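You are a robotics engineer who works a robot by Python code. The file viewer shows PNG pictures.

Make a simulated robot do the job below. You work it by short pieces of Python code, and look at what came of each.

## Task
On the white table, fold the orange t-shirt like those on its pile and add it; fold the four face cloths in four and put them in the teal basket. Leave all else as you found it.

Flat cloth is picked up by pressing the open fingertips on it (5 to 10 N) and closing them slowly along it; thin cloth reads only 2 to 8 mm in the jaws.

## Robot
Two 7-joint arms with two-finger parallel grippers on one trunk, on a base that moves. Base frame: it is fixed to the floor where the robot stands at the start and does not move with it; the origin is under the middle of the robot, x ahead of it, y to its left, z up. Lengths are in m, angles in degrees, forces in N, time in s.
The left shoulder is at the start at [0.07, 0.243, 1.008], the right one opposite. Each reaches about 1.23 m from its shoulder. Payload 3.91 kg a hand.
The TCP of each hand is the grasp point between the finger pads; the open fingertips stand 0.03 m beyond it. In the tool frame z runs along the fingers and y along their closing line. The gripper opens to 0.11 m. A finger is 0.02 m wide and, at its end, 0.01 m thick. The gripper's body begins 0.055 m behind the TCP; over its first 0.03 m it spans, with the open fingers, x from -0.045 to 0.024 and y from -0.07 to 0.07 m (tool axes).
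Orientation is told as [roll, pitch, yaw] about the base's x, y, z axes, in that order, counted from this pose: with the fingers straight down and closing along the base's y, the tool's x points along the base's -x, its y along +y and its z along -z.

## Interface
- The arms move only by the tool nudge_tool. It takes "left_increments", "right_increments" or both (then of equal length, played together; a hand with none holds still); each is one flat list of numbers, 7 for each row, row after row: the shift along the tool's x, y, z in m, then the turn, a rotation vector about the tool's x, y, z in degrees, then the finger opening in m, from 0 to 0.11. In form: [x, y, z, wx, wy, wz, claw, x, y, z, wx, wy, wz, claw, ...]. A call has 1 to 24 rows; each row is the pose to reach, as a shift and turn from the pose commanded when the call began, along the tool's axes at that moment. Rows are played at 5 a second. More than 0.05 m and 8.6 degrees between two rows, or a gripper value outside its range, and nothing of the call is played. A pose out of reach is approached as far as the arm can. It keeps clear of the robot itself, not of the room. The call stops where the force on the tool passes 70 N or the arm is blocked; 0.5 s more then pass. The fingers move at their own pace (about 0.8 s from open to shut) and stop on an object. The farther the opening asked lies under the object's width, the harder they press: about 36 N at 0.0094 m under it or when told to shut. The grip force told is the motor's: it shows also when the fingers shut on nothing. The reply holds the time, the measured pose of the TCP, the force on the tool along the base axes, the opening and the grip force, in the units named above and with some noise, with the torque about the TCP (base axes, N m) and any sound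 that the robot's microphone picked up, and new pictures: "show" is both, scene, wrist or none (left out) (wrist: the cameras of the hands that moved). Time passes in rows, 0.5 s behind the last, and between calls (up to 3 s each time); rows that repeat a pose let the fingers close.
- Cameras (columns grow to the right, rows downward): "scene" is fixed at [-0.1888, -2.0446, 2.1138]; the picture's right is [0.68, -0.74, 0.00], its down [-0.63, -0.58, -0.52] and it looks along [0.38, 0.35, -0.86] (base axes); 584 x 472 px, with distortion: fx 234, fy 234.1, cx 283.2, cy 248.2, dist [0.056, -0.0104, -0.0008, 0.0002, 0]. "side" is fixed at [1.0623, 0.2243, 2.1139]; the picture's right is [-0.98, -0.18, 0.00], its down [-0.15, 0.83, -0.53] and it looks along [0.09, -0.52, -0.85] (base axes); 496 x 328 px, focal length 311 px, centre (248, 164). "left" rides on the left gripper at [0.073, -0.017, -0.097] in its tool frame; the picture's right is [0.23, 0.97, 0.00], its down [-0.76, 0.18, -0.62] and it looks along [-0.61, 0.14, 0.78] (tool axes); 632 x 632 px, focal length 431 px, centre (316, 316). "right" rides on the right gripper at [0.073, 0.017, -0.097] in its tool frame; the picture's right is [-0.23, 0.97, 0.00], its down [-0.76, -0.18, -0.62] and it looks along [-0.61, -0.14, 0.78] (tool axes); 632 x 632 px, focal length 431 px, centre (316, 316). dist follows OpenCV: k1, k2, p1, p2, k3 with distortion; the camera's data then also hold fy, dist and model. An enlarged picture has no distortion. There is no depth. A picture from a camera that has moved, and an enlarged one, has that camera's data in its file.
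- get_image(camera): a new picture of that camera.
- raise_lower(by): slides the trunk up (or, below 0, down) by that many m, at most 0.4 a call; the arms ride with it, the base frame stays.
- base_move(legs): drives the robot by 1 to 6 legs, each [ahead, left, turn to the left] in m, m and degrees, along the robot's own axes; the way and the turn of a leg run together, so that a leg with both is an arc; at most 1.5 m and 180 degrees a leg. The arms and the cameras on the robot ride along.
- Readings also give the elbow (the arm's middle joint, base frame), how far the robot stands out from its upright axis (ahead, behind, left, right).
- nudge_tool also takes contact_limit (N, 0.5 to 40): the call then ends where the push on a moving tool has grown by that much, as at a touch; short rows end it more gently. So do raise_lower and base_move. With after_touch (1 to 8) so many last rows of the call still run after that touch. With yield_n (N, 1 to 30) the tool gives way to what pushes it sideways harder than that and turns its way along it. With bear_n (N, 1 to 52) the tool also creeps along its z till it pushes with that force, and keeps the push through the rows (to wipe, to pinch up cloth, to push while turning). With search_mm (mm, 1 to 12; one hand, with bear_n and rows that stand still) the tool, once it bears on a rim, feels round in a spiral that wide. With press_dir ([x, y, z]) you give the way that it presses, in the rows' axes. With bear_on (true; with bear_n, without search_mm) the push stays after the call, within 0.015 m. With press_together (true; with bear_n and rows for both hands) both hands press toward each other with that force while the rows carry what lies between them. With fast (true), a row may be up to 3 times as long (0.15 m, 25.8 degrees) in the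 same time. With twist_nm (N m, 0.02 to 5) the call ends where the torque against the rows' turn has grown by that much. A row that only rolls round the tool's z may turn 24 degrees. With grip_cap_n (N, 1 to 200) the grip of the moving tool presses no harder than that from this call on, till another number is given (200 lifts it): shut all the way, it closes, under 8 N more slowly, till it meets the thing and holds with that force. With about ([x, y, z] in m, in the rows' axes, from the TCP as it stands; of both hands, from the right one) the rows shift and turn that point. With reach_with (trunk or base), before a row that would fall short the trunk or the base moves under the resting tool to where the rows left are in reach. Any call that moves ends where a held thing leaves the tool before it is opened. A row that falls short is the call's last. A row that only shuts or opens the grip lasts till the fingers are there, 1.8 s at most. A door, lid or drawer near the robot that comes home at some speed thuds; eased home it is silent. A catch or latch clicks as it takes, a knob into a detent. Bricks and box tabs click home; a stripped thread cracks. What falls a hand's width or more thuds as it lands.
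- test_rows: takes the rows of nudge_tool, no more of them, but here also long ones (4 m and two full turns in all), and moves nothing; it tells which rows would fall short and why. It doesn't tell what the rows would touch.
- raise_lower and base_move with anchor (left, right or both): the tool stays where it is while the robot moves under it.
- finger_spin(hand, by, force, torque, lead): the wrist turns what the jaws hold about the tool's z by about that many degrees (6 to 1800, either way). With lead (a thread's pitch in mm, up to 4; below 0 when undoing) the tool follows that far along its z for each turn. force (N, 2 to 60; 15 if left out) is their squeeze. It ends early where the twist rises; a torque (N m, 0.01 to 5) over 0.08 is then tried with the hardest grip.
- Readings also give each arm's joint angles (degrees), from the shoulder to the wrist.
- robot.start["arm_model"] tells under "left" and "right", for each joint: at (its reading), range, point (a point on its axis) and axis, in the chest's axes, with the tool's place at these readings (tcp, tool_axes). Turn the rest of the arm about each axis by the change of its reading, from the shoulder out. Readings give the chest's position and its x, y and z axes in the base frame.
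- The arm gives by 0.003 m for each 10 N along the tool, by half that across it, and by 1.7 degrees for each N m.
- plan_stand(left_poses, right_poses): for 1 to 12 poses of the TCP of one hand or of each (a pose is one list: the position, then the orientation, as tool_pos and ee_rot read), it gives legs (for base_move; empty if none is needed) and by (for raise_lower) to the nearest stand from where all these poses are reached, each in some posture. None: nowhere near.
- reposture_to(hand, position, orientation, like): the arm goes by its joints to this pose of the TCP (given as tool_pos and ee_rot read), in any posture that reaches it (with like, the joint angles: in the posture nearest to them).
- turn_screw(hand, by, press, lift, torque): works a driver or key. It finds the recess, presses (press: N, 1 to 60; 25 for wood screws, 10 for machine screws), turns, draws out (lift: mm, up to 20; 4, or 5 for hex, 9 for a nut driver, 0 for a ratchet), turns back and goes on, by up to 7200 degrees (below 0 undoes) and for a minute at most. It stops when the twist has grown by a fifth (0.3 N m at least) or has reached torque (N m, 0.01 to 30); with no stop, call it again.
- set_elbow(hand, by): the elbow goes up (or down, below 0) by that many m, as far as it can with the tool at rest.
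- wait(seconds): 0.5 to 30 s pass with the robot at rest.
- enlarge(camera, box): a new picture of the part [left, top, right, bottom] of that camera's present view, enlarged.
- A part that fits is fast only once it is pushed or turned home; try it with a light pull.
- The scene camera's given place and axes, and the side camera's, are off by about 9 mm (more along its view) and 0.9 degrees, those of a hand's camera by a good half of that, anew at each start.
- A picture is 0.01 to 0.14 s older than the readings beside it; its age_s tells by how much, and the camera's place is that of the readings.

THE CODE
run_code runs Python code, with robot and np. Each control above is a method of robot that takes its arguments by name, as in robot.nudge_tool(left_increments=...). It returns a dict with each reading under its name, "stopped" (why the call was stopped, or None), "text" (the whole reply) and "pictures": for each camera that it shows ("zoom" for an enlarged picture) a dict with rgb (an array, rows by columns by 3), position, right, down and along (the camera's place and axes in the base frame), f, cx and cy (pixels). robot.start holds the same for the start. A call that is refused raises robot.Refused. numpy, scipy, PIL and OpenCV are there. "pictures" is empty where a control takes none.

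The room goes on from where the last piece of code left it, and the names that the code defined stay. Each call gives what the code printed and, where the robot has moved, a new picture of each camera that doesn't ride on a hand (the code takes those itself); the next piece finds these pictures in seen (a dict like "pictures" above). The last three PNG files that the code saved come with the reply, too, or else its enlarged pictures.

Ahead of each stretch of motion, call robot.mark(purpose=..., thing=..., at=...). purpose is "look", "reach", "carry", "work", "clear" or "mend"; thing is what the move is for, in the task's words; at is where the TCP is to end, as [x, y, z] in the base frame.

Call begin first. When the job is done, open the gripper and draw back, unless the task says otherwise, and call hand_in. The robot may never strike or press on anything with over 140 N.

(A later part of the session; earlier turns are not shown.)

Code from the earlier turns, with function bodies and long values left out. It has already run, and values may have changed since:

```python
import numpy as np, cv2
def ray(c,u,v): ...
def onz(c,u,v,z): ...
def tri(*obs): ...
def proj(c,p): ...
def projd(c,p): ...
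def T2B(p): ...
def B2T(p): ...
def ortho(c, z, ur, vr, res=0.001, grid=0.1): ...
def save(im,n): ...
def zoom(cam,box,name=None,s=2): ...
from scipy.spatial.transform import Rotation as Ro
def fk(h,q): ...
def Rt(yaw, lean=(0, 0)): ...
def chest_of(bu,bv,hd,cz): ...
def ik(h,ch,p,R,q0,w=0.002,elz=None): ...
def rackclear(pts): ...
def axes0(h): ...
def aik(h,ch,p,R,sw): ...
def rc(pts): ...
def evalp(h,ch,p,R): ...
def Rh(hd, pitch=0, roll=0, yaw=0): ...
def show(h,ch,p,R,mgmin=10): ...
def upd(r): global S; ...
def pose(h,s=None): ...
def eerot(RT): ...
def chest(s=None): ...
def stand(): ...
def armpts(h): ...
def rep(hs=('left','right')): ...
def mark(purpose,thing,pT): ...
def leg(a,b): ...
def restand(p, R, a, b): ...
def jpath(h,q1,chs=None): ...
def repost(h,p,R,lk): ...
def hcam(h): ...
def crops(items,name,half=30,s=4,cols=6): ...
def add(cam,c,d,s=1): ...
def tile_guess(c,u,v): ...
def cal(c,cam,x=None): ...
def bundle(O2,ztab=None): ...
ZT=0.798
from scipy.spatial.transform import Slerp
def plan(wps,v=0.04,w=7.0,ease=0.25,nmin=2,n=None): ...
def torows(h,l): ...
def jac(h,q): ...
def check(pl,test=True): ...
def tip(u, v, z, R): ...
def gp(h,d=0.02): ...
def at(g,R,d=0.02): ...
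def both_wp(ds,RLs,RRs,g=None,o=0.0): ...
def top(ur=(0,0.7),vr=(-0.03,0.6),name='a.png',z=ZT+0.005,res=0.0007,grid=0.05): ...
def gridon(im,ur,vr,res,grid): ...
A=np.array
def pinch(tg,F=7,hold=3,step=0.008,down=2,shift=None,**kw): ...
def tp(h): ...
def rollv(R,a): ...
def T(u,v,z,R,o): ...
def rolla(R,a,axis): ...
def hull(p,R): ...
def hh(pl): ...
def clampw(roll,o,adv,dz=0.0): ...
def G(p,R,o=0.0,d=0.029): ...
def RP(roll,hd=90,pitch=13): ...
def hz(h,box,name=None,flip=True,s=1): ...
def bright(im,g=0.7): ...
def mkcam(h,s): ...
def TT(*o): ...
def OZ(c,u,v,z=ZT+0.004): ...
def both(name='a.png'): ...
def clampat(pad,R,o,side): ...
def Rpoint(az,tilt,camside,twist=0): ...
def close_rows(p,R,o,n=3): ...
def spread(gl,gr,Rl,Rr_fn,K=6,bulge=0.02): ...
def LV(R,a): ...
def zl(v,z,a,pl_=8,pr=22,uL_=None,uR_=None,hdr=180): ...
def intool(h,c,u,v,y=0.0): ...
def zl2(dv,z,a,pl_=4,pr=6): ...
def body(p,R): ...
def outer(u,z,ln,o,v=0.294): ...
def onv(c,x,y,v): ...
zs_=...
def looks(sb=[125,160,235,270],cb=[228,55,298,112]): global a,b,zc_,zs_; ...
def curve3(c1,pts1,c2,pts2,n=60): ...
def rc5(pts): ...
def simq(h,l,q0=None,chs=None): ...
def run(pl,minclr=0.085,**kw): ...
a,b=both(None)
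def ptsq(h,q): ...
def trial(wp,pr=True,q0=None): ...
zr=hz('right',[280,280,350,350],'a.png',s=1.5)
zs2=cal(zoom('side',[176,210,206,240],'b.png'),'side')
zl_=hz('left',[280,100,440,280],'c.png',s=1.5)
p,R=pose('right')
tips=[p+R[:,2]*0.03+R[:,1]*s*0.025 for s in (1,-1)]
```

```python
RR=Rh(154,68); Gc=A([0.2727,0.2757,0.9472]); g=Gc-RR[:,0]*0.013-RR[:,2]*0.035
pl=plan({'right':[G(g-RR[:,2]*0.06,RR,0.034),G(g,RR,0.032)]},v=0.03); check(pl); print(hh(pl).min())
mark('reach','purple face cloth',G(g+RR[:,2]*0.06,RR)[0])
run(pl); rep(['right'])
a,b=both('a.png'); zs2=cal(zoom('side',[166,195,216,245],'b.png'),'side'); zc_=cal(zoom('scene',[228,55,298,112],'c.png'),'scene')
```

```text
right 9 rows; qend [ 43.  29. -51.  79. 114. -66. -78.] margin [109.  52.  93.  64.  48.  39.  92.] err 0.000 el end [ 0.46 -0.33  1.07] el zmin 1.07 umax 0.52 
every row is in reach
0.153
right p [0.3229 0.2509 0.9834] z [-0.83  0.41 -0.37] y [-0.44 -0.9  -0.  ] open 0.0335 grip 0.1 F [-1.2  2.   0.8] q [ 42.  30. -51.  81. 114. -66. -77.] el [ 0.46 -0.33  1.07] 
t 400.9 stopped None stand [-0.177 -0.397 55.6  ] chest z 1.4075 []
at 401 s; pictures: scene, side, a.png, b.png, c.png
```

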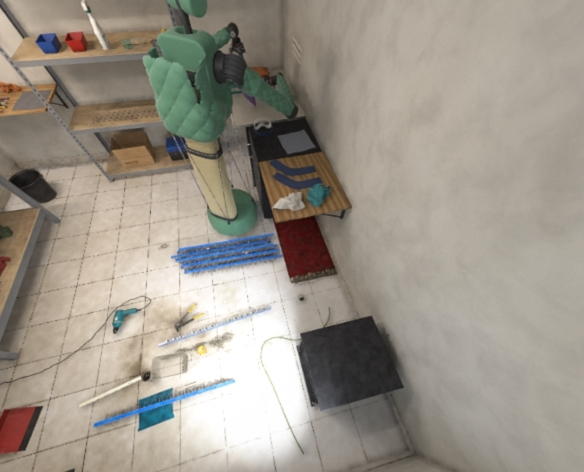

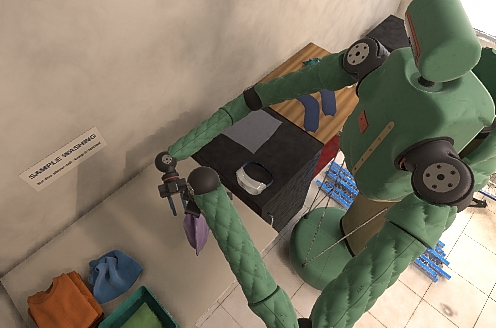

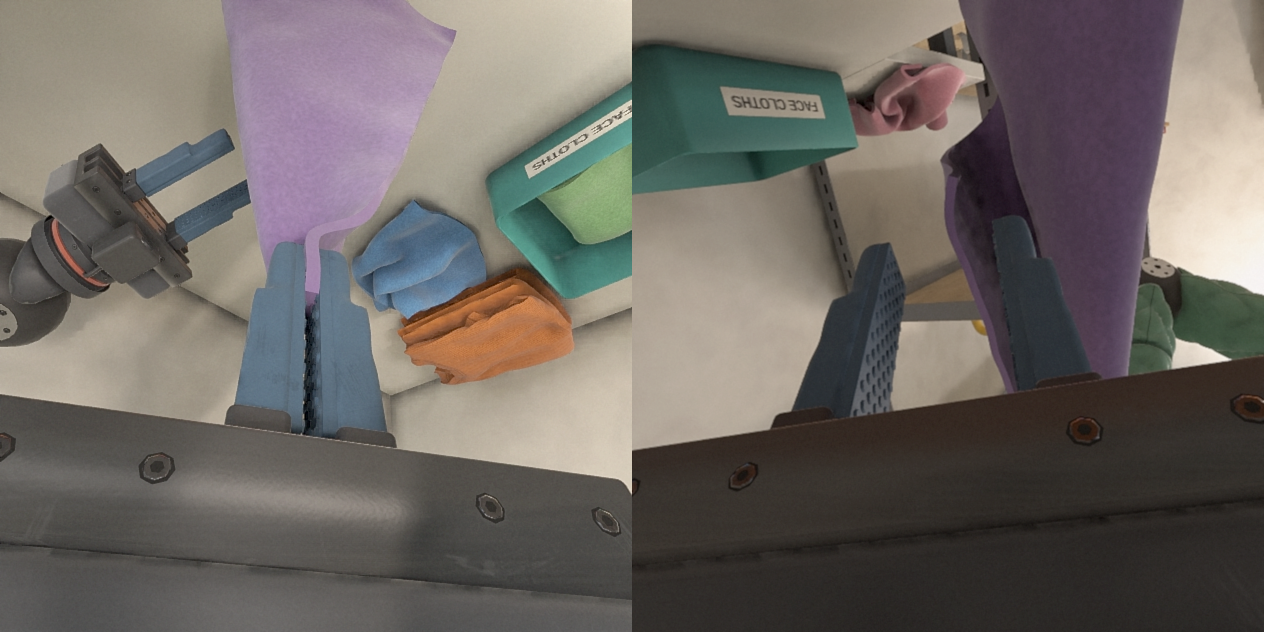

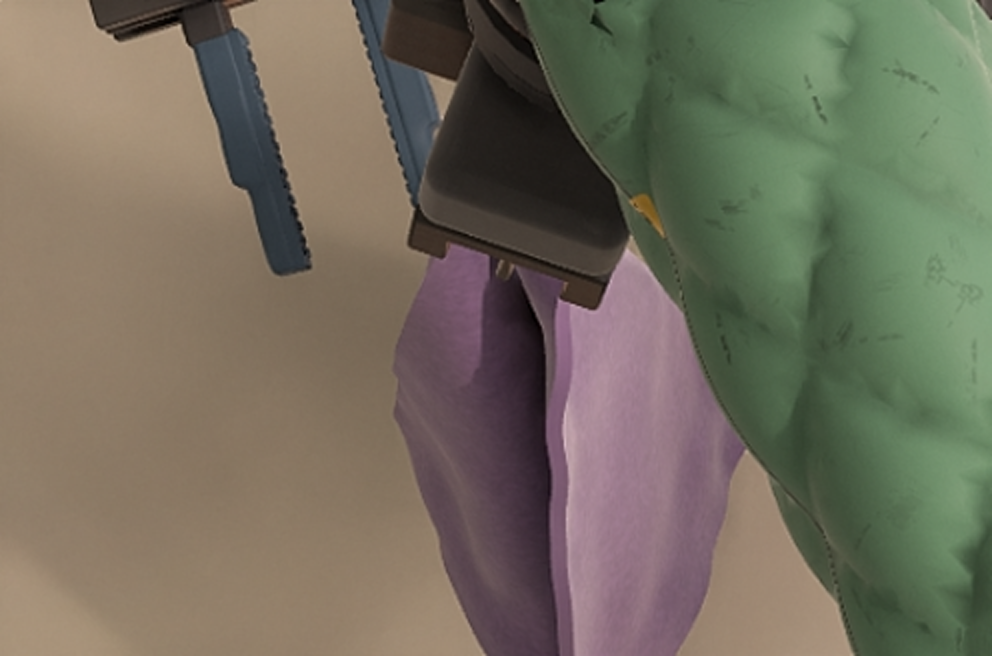

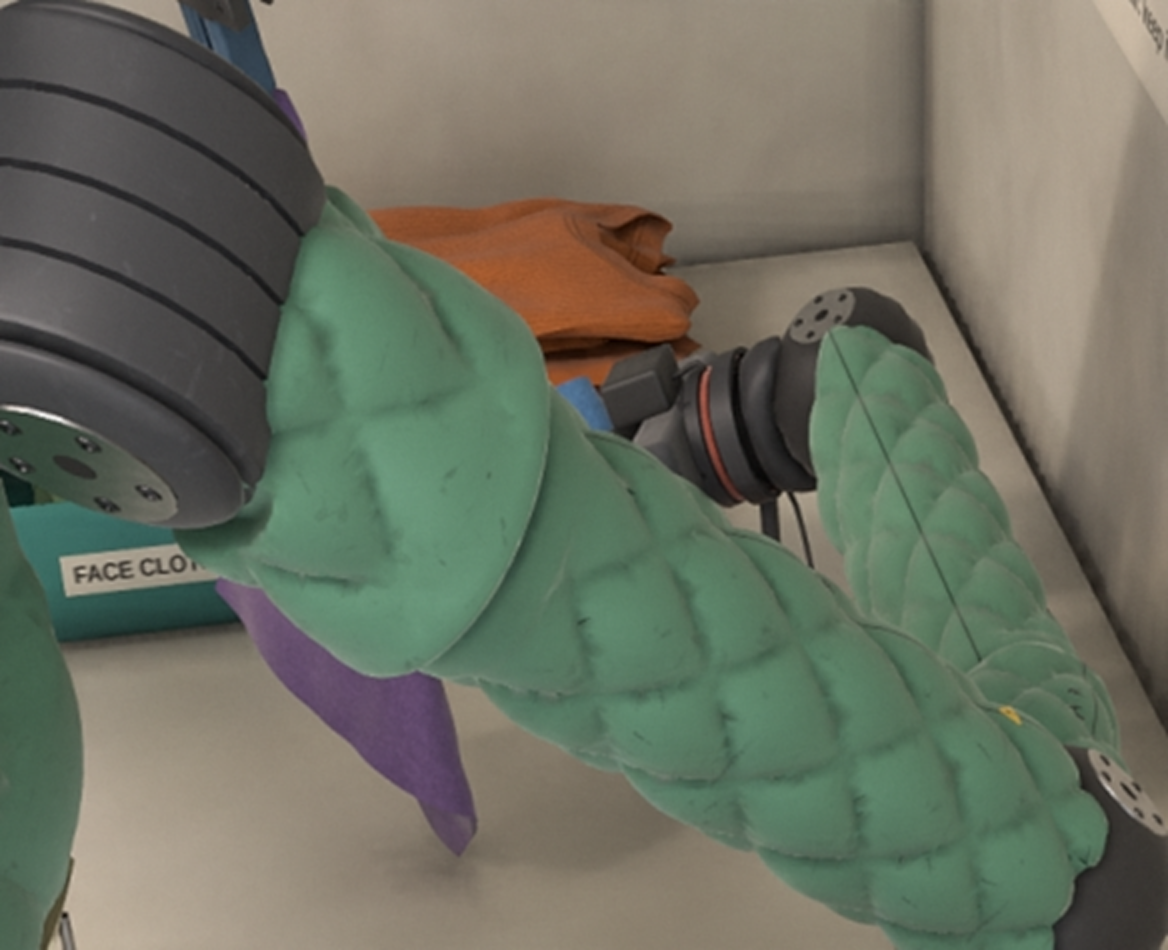

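```python
zr2=hz('right',[270,120,410,260],'a.png',s=1.5)
print('G',TT((b,949-632,176),(zs2,394/2,372/2)),'kink',TT((b,942-632,159),(zs2,393/2,415/2)))
print('G hand-hand',TT((b,949-632,176),(zr,310/1.5,548/1.5)))
print(curve3(b,A([(945-632,205),(953-632,245),(970-632,295),(990-632,345)]),zs2,A([(394,372),(396,350),(410,305),(430,257)])/2))
p,R=pose('right'); Gc=TT((b,949-632,176),(zs2,394/2,372/2))[0]; print(R.T@(Gc-p))
```

```text
G (array([0.2706, 0.2761, 0.9475]), [0.0046, 0.0046]) kink (array([0.2628, 0.2834, 0.94  ]), [0.0054, 0.0054])
G hand-hand (array([0.291 , 0.259 , 0.9483]), [0.0003, 0.0003])
[(array([0.2772, 0.2712, 0.9574]), 0.0), (array([0.2667, 0.2778, 0.9744]), 0.0), (array([0.2554, 0.2813, 0.9998]), 0.0), (array([0.2443, 0.2823, 1.0294]), 0.0)]
[0.0115 0.0004 0.0672]
at 401 s; pictures: a.png
```

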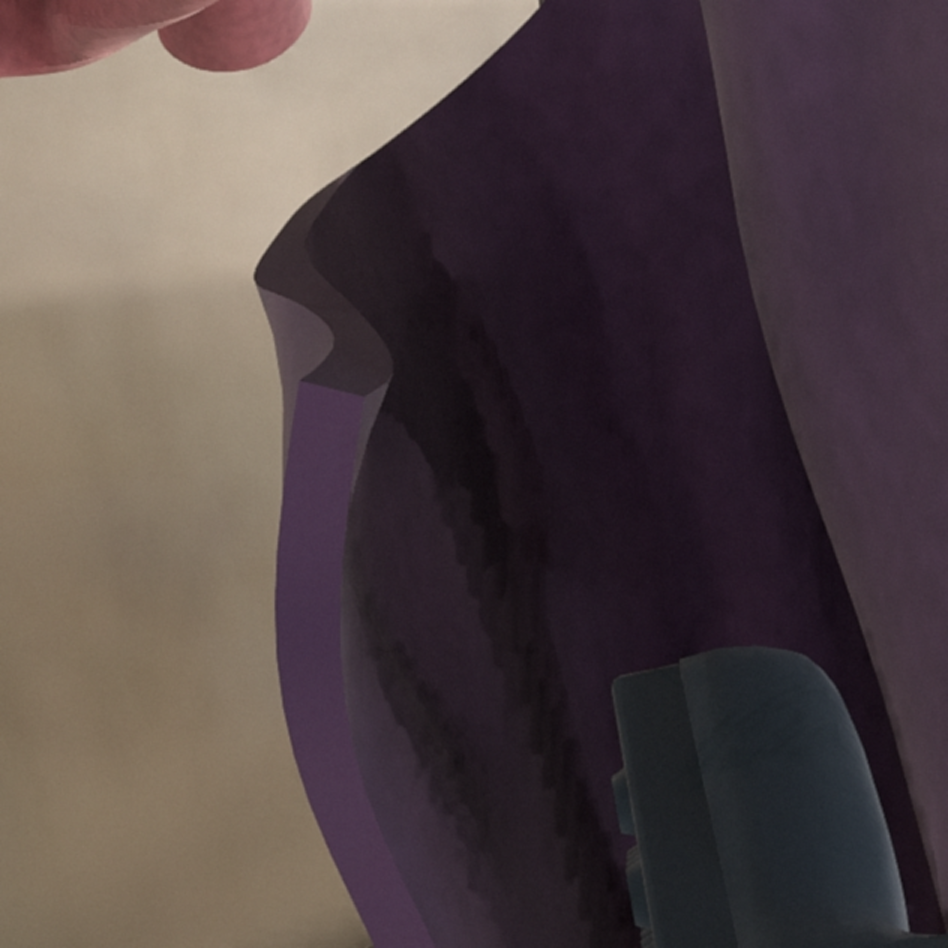

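```python
im=cv2.resize(zs2['rgb'],None,fx=2,fy=2,interpolation=cv2.INTER_CUBIC).copy()
def drawray(im,c2,c,x,y,ds,col,s=2):
    o,d=ray(c,x,y); d=d/(d@A(c['along']))
    for t in ds:
        q=proj(c2,A([o+d*t]))[0]*s; cv2.circle(im,(int(q[0]),int(q[1])),3,col,-1); cv2.putText(im,'%d'%round(t*1000),(int(q[0])+4,int(q[1])),0,0.4,col,1)
drawray(im,zs2,zr2,332/1.5,388/1.5,np.arange(0.13,0.23,0.01),(255,255,0))
drawray(im,zs2,zr2,255/1.5,277/1.5,np.arange(0.15,0.27,0.02),(0,255,255))
tips=[p+R[:,2]*0.03+R[:,1]*s*(0.0335/2)+R[:,0]*x for s in (1,-1) for x in (-0.009,0.009)]
for q in proj(zs2,T2B(A(tips)))*2: cv2.circle(im,(int(q[0]),int(q[1])),3,(255,0,0),-1)
save(im,'a.png')
im2=bright(b['rgb'],0.8).copy()
for q in proj(b,T2B(A(tips))): cv2.circle(im2,(int(q[0]),int(q[1])),2,(255,0,0),-1)
save(im2,'b.png')
```

```text
at 401 s; pictures: a.png, b.png
```

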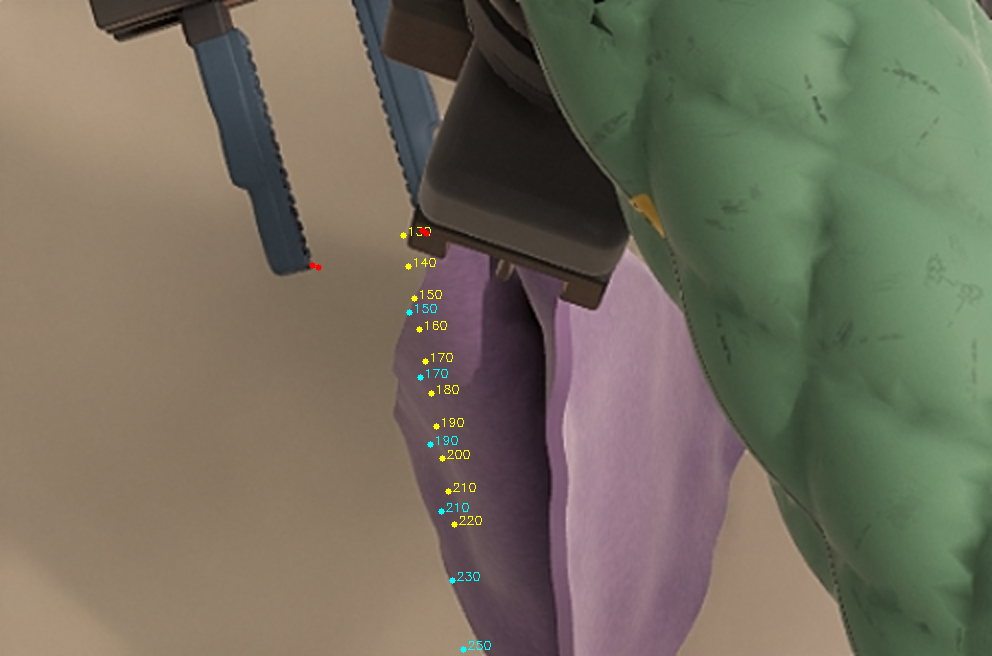

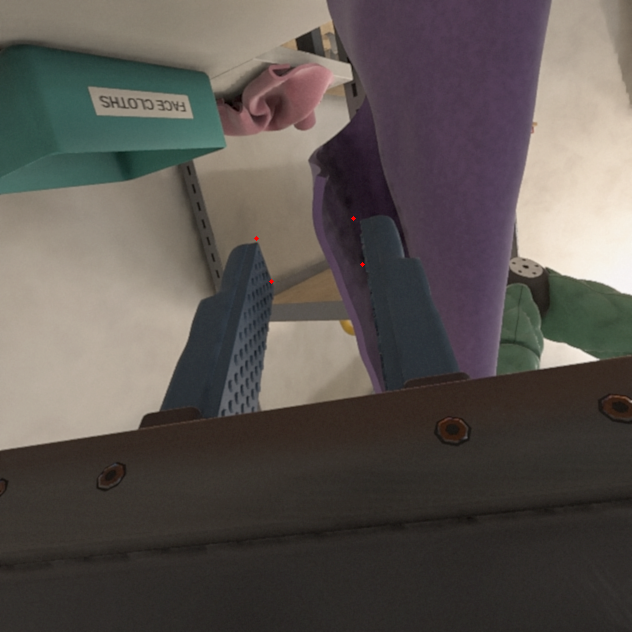

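```python
p1=p+R@A([-0.0015,0.0,0.064])
pl=plan({'right':[(p1,RR,0.032)]},v=0.02); print(hh(pl).min())
run(pl); rep(['right'])
a,b=both('a.png'); zs2=cal(zoom('side',[166,195,216,245],'b.png'),'side')
```

```text
0.137
right p [0.2689 0.2778 0.9606] z [-0.83  0.41 -0.37] y [-0.44 -0.9  -0.  ] open 0.0335 grip 0.0 F [-1.2  1.7  0.8] q [ 42.  26. -53.  80. 111. -62. -77.] el [ 0.43 -0.3   1.05] 
t 402.5 stopped None stand [-0.177 -0.397 55.6  ] chest z 1.4079 []
at 402 s; pictures: scene, side, a.png, b.png
```

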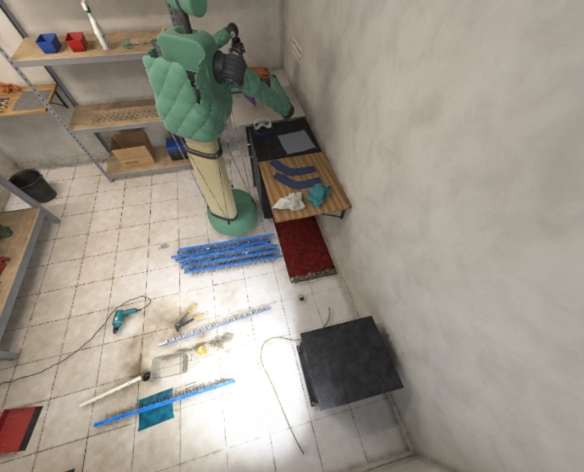

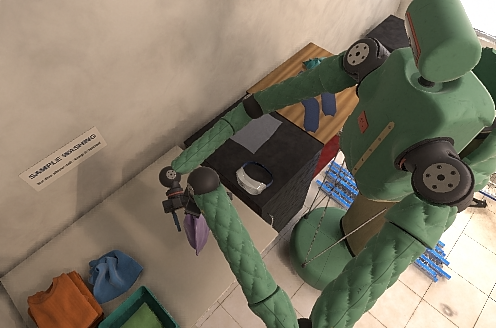

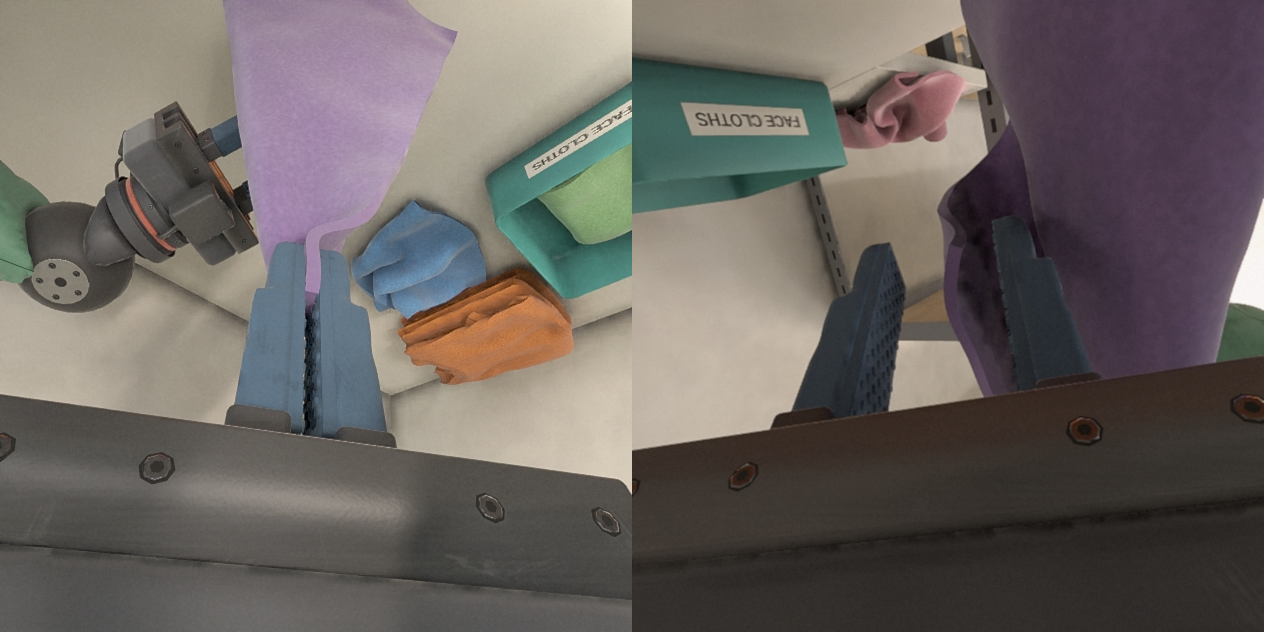

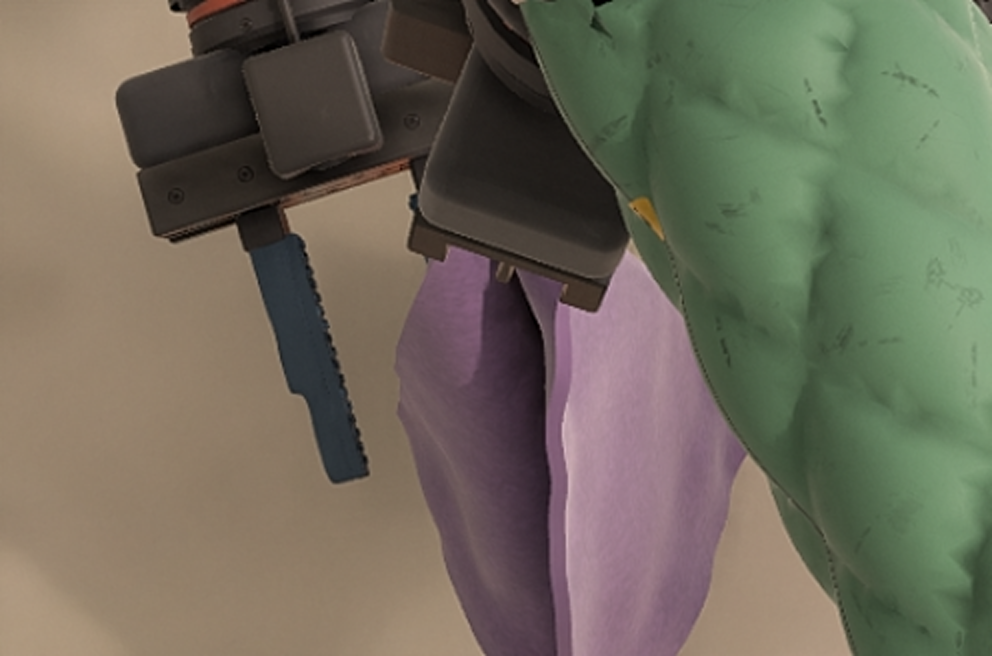

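```python
zr3=hz('right',[270,190,390,310],'a.png',s=1.5)
```

```text
at 402 s; pictures: a.png
```

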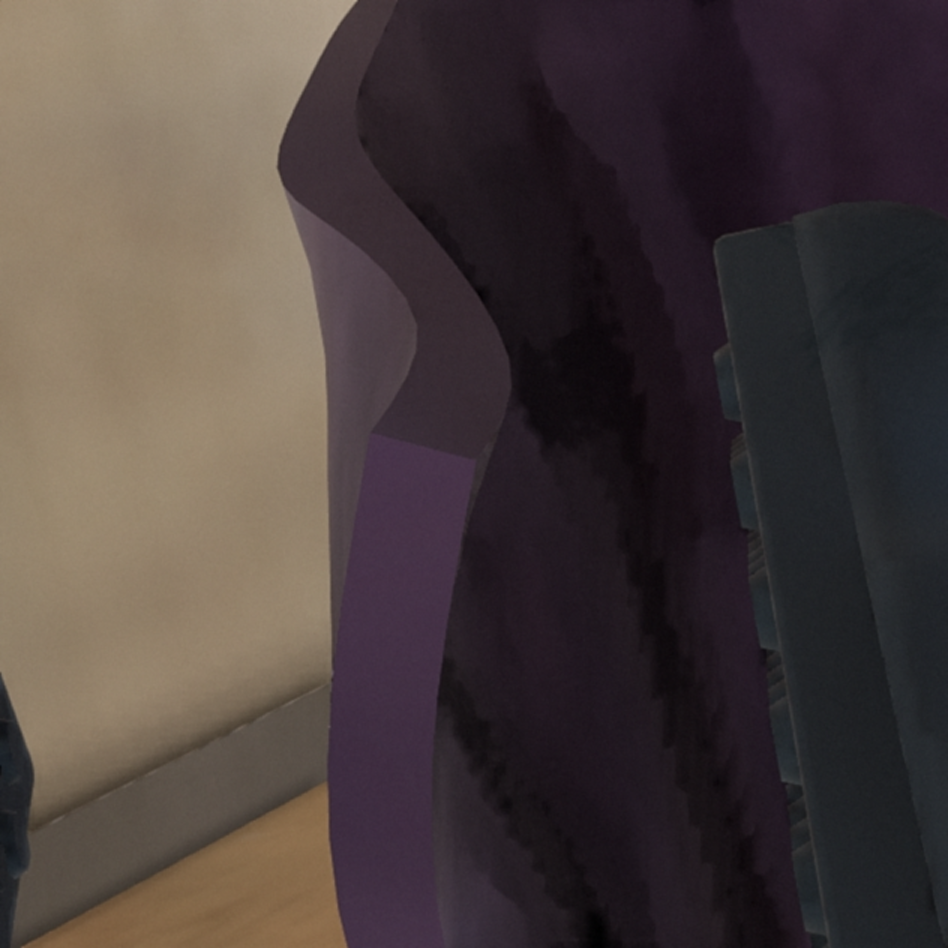

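```python
Gc,e=TT((zr2,332/1.5,388/1.5),(zr3,423/1.5,447/1.5)); p,R=pose('right'); gl=R.T@(Gc-p); print(Gc,e,gl)
Gc2,e=TT((zr2,332/1.5,388/1.5),(zr3,423/1.5,447/1.5),(zs2,396/2,374/2)); print(Gc2,e,R.T@(Gc2-p))
```

```text
[0.252  0.2803 0.947 ] [0.0006, 0.0006] [0.0065 0.0052 0.0202]
[0.2684 0.2743 0.9468] [0.0027, 0.0044, 0.0068] [0.0132 0.0034 0.0041]
at 402 s; pictures: none, as the robot has not moved
```

```python
p2=p1+R@A([-0.001,0.002,0.005])
run({'right':close_rows(p2,RR,0.032)}); rep(['right'])
a,b=both('a.png')
v0=0.165; uL,uR=0.118,0.356
R0r=pose('right')[1]; Rf=LV(rollv(Rh(180),10),10); slr=Slerp([0,1],Ro.from_matrix([R0r,Rf]))
w=spread((uL,v0,1.08),(uR,v0,1.08),LV(Rh(0,13),10),lambda s: slr(s).as_matrix(),bulge=0.04)
pl=plan(w,v=0.035,w=7); check(pl); print(hh(pl).min())
```

```text
right p [0.2639 0.2772 0.9595] z [-0.83  0.4  -0.38] y [-0.44 -0.9   0.01] open 0.0034 grip 8.2 F [-1.4  1.9  0.6] q [ 42.  26. -53.  80. 111. -62. -76.] el [ 0.43 -0.3   1.05] 
t 408.5 stopped None stand [-0.177 -0.397 55.6  ] chest z 1.4079 []
left 12 rows; qend [ 54.  39. -64. 127.  54. -98.  18.] margin [111.  55.  83.  17. 102.  10. 133.] err 0.000 el end [-0.39  0.28  1.16] el zmin 1.16 umax -0.32 clr 0.17
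right 12 rows; qend [ 65.  42. -69. 104.  78. -84. -67.] margin [105.  49.  78.  40.  54.  31.  96.] err 0.000 el end [ 0.56 -0.34  1.24] el zmin 1.06 umax 0.56 
every row is in reach
0.136
at 409 s; pictures: scene, side, a.png
```

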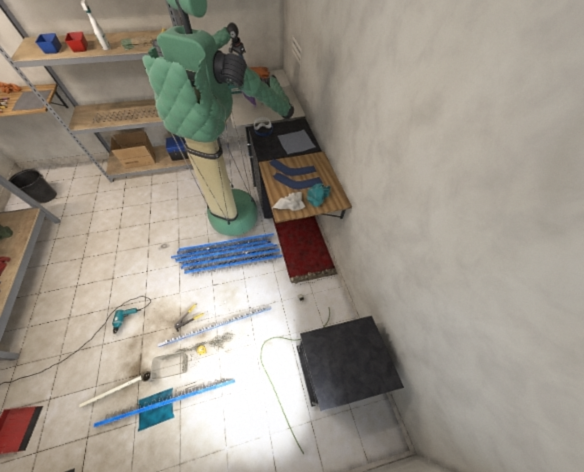

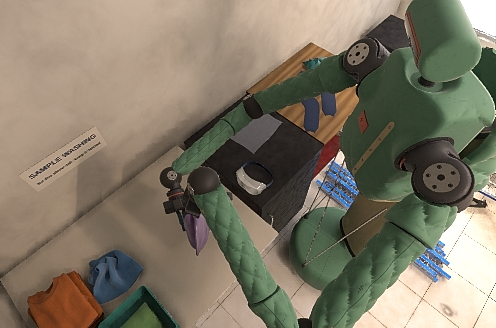

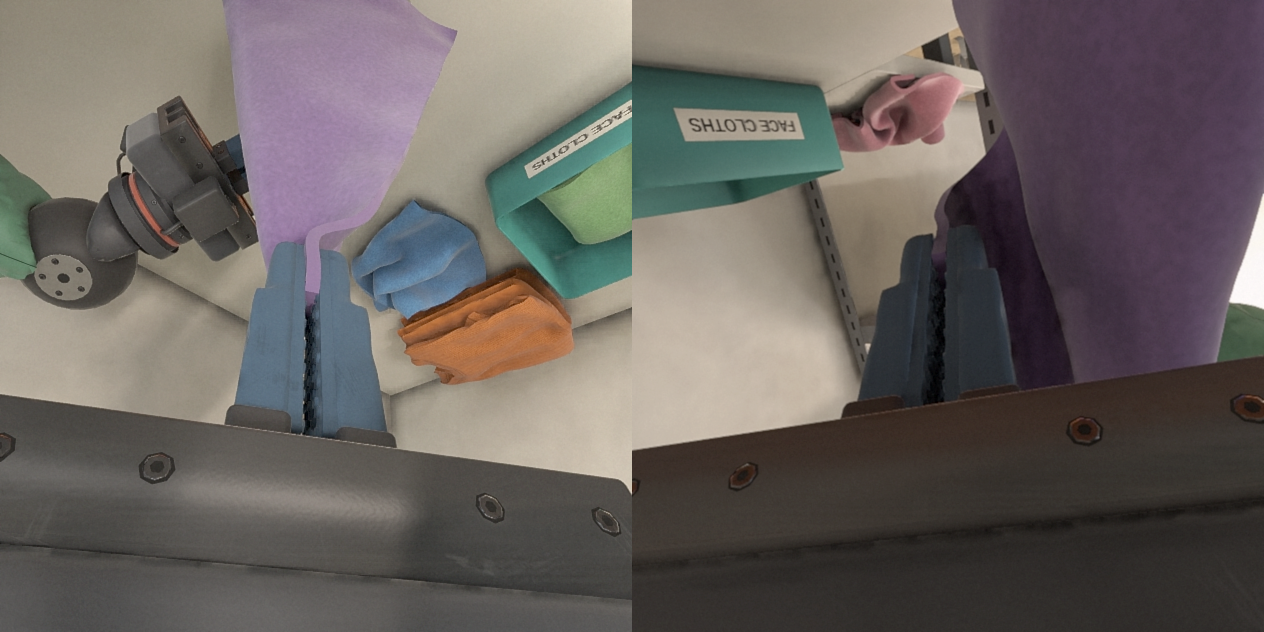

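```python
pl=plan(w,v=0.028,w=6)
mark('work','purple face cloth',pl['left'][-1][0])
run(pl); rep()
looks([135,150,255,265],[225,60,295,115])
```

```text
left p [0.1116 0.1596 1.108 ] z [ 0.22  0.17 -0.96] y [0.   0.98 0.17] open 0.0028 grip 36.1 F [-0.2  0.8 -0.2] q [ 56.  40. -67. 128.  55. -96.  20.] el [-0.39  0.29  1.18] clr 0.18
right p [0.36   0.159  1.1077] z [-0.17  0.17 -0.97] y [-0.   -0.98 -0.18] open 0.0034 grip 9.1 F [-0.1  0.7 -0.2] q [ 65.  42. -69. 106.  78. -85. -66.] el [ 0.56 -0.34  1.24] 
t 412.1 stopped None stand [-0.177 -0.397 55.6  ] chest z 1.4073 []
at 413 s; pictures: scene, side, a.png, b.png, c.png
```

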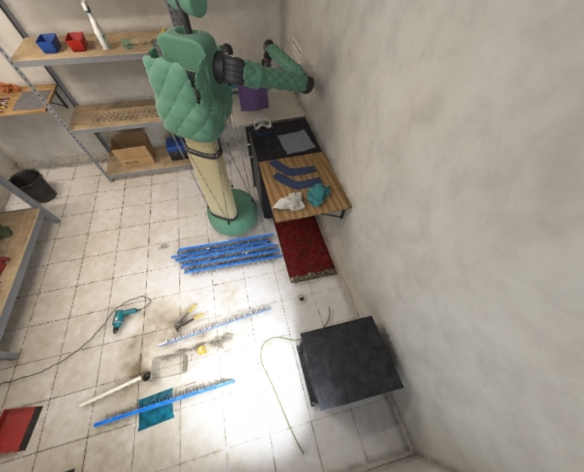

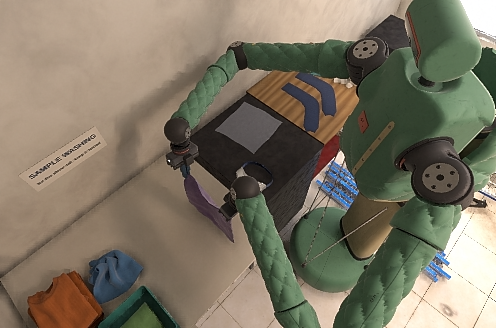

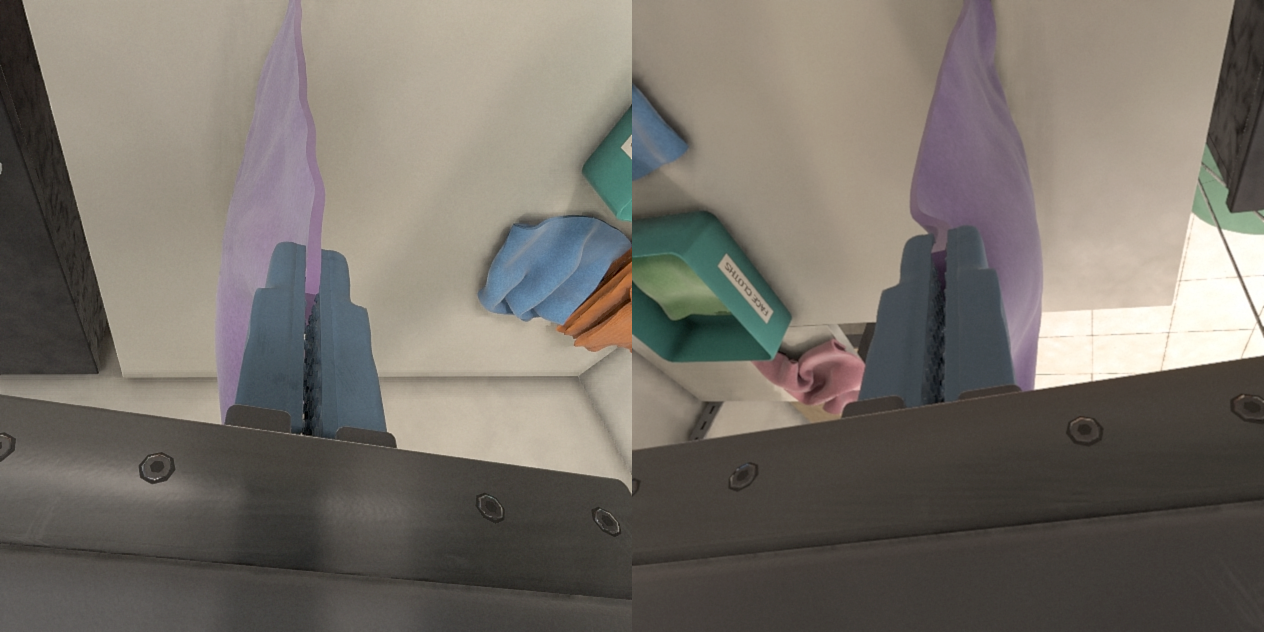

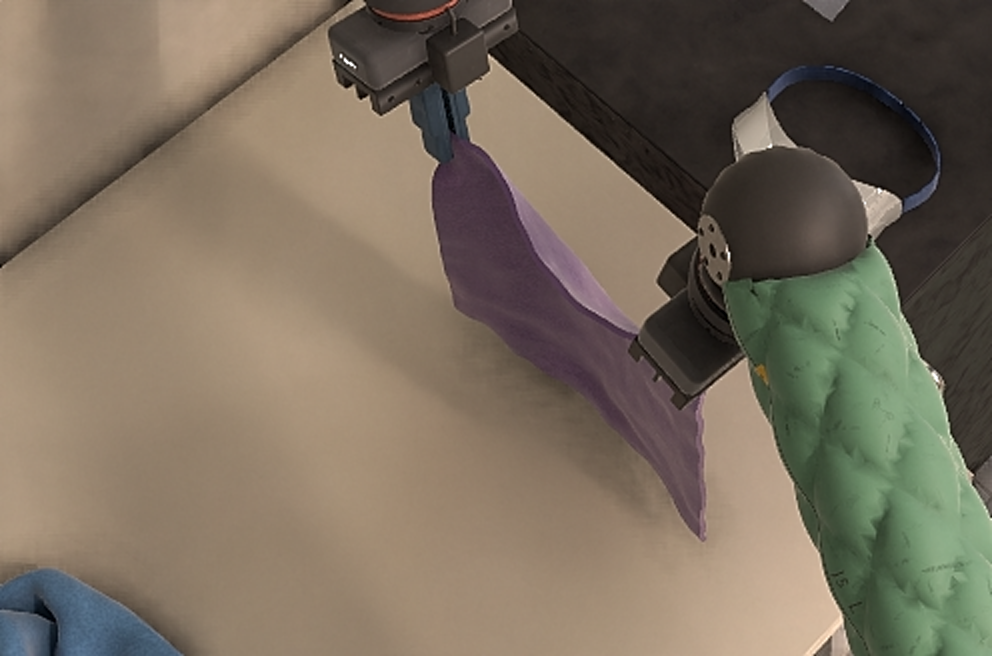

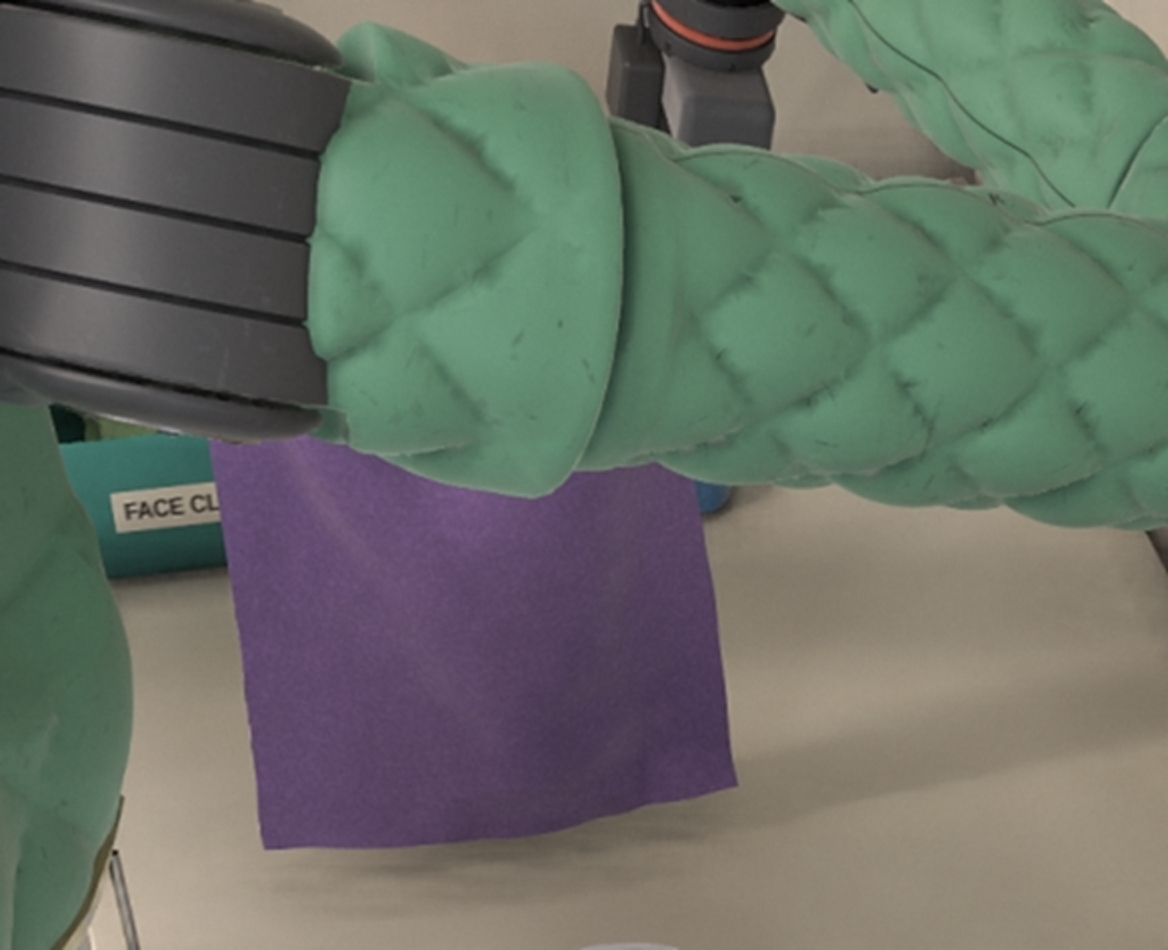

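```python
cD=TT((zs_,703/2,541/2),(zc_,264/2,849/2)); cC=TT((zs_,455/2,305/2),(zc_,738/2,785/2)); print(cD,cC,np.linalg.norm(cD[0]-cC[0]))
za=hz('left',[260,220,370,330]); zb=hz('right',[250,200,360,310]); save(bright(np.hstack([za['rgb'],zb['rgb']]),0.7),'a.png')
```

```text
(array([0.1056, 0.1822, 0.8201]), [0.0021, 0.0021]) (array([0.3844, 0.1878, 0.8215]), [0.0036, 0.0036]) 0.27885974969507527
at 414 s; pictures: a.png
```

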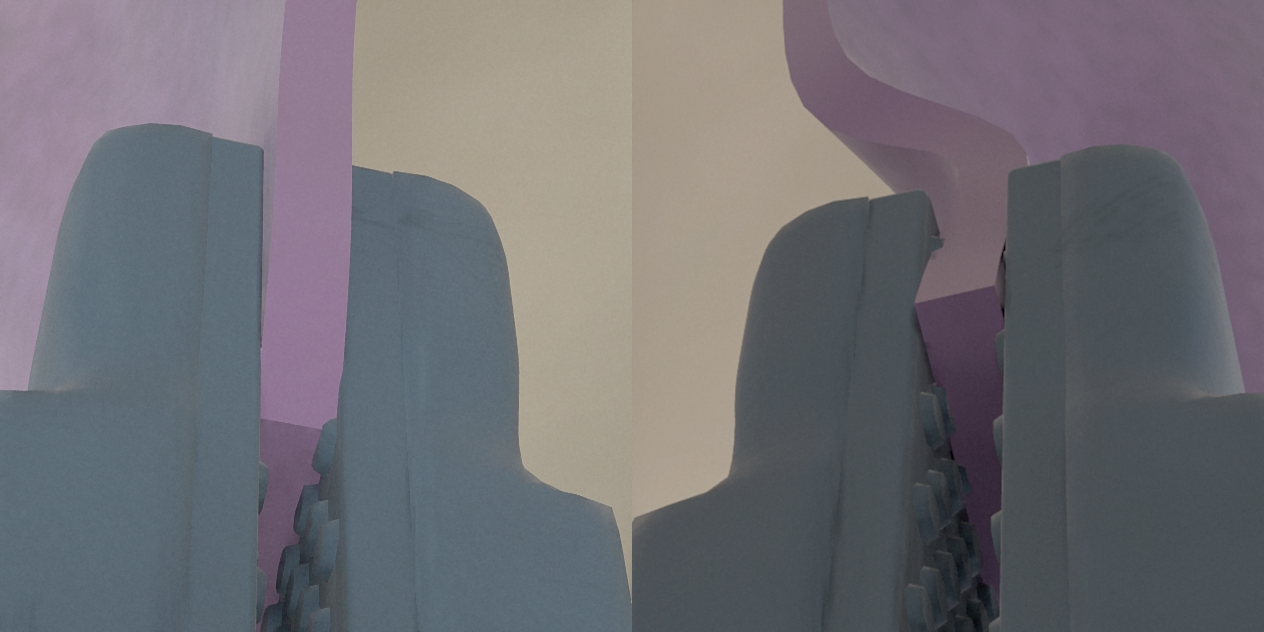

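```python
uL,uR=0.110,0.367
def zl(v,z,a,pl_=10,pr=2,dzr=0.006):
    return G((uL,v,z),LV(Rh(0,pl_),a)),G((uR,v,z+dzr),LV(rollv(Rh(180),pr),a))
seq=[zl(v0+0.015,ZT+0.258,8,12,6),zl(v0+0.07,ZT+0.22,3),zl(v0+0.18,ZT+0.12,0)]
pl=plan({'left':[s[0] for s in seq],'right':[s[1] for s in seq]},v=0.022); check(pl,False)
mark('work','purple face cloth',pl['left'][-1][0])
run(pl); rep()
looks([135,160,255,275],[225,65,295,120])
```

```text
left 15 rows; qend [ 51.  42. -67.  99.  63. -80.  -5.] margin [114.  63.  80.  18. 101.  19. 153.] err 0.000 el end [-0.42  0.27  1.15] el zmin 1.15 umax -0.40 clr 0.15
right 15 rows; qend [ 66.  17. -78.  65.  70. -84. -78.] margin [103.  40.  69.  40.  87.  26.  94.] err 0.000 el end [ 0.44 -0.15  1.2 ] el zmin 1.20 umax 0.56 
left p [0.1046 0.3458 0.9472] z [ 0.17  0.   -0.99] y [0.   1.   0.01] open 0.0028 grip 35.6 F [ 1.2  0.7 -0.4] q [ 51.  43. -66. 101.  62. -80.  -4.] el [-0.43  0.27  1.15] clr 0.17
right p [0.3682 0.3453 0.9539] z [-0.03  0.   -1.  ] y [-0. -1. -0.] open 0.0034 grip 8.7 F [-1.6  0.7 -0.4] q [ 66.  18. -78.  68.  69. -84. -77.] el [ 0.45 -0.15  1.21] 
t 417.9 stopped None stand [-0.177 -0.397 55.6  ] chest z 1.4081 []
at 418 s; pictures: scene, side, a.png, b.png, c.png
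```

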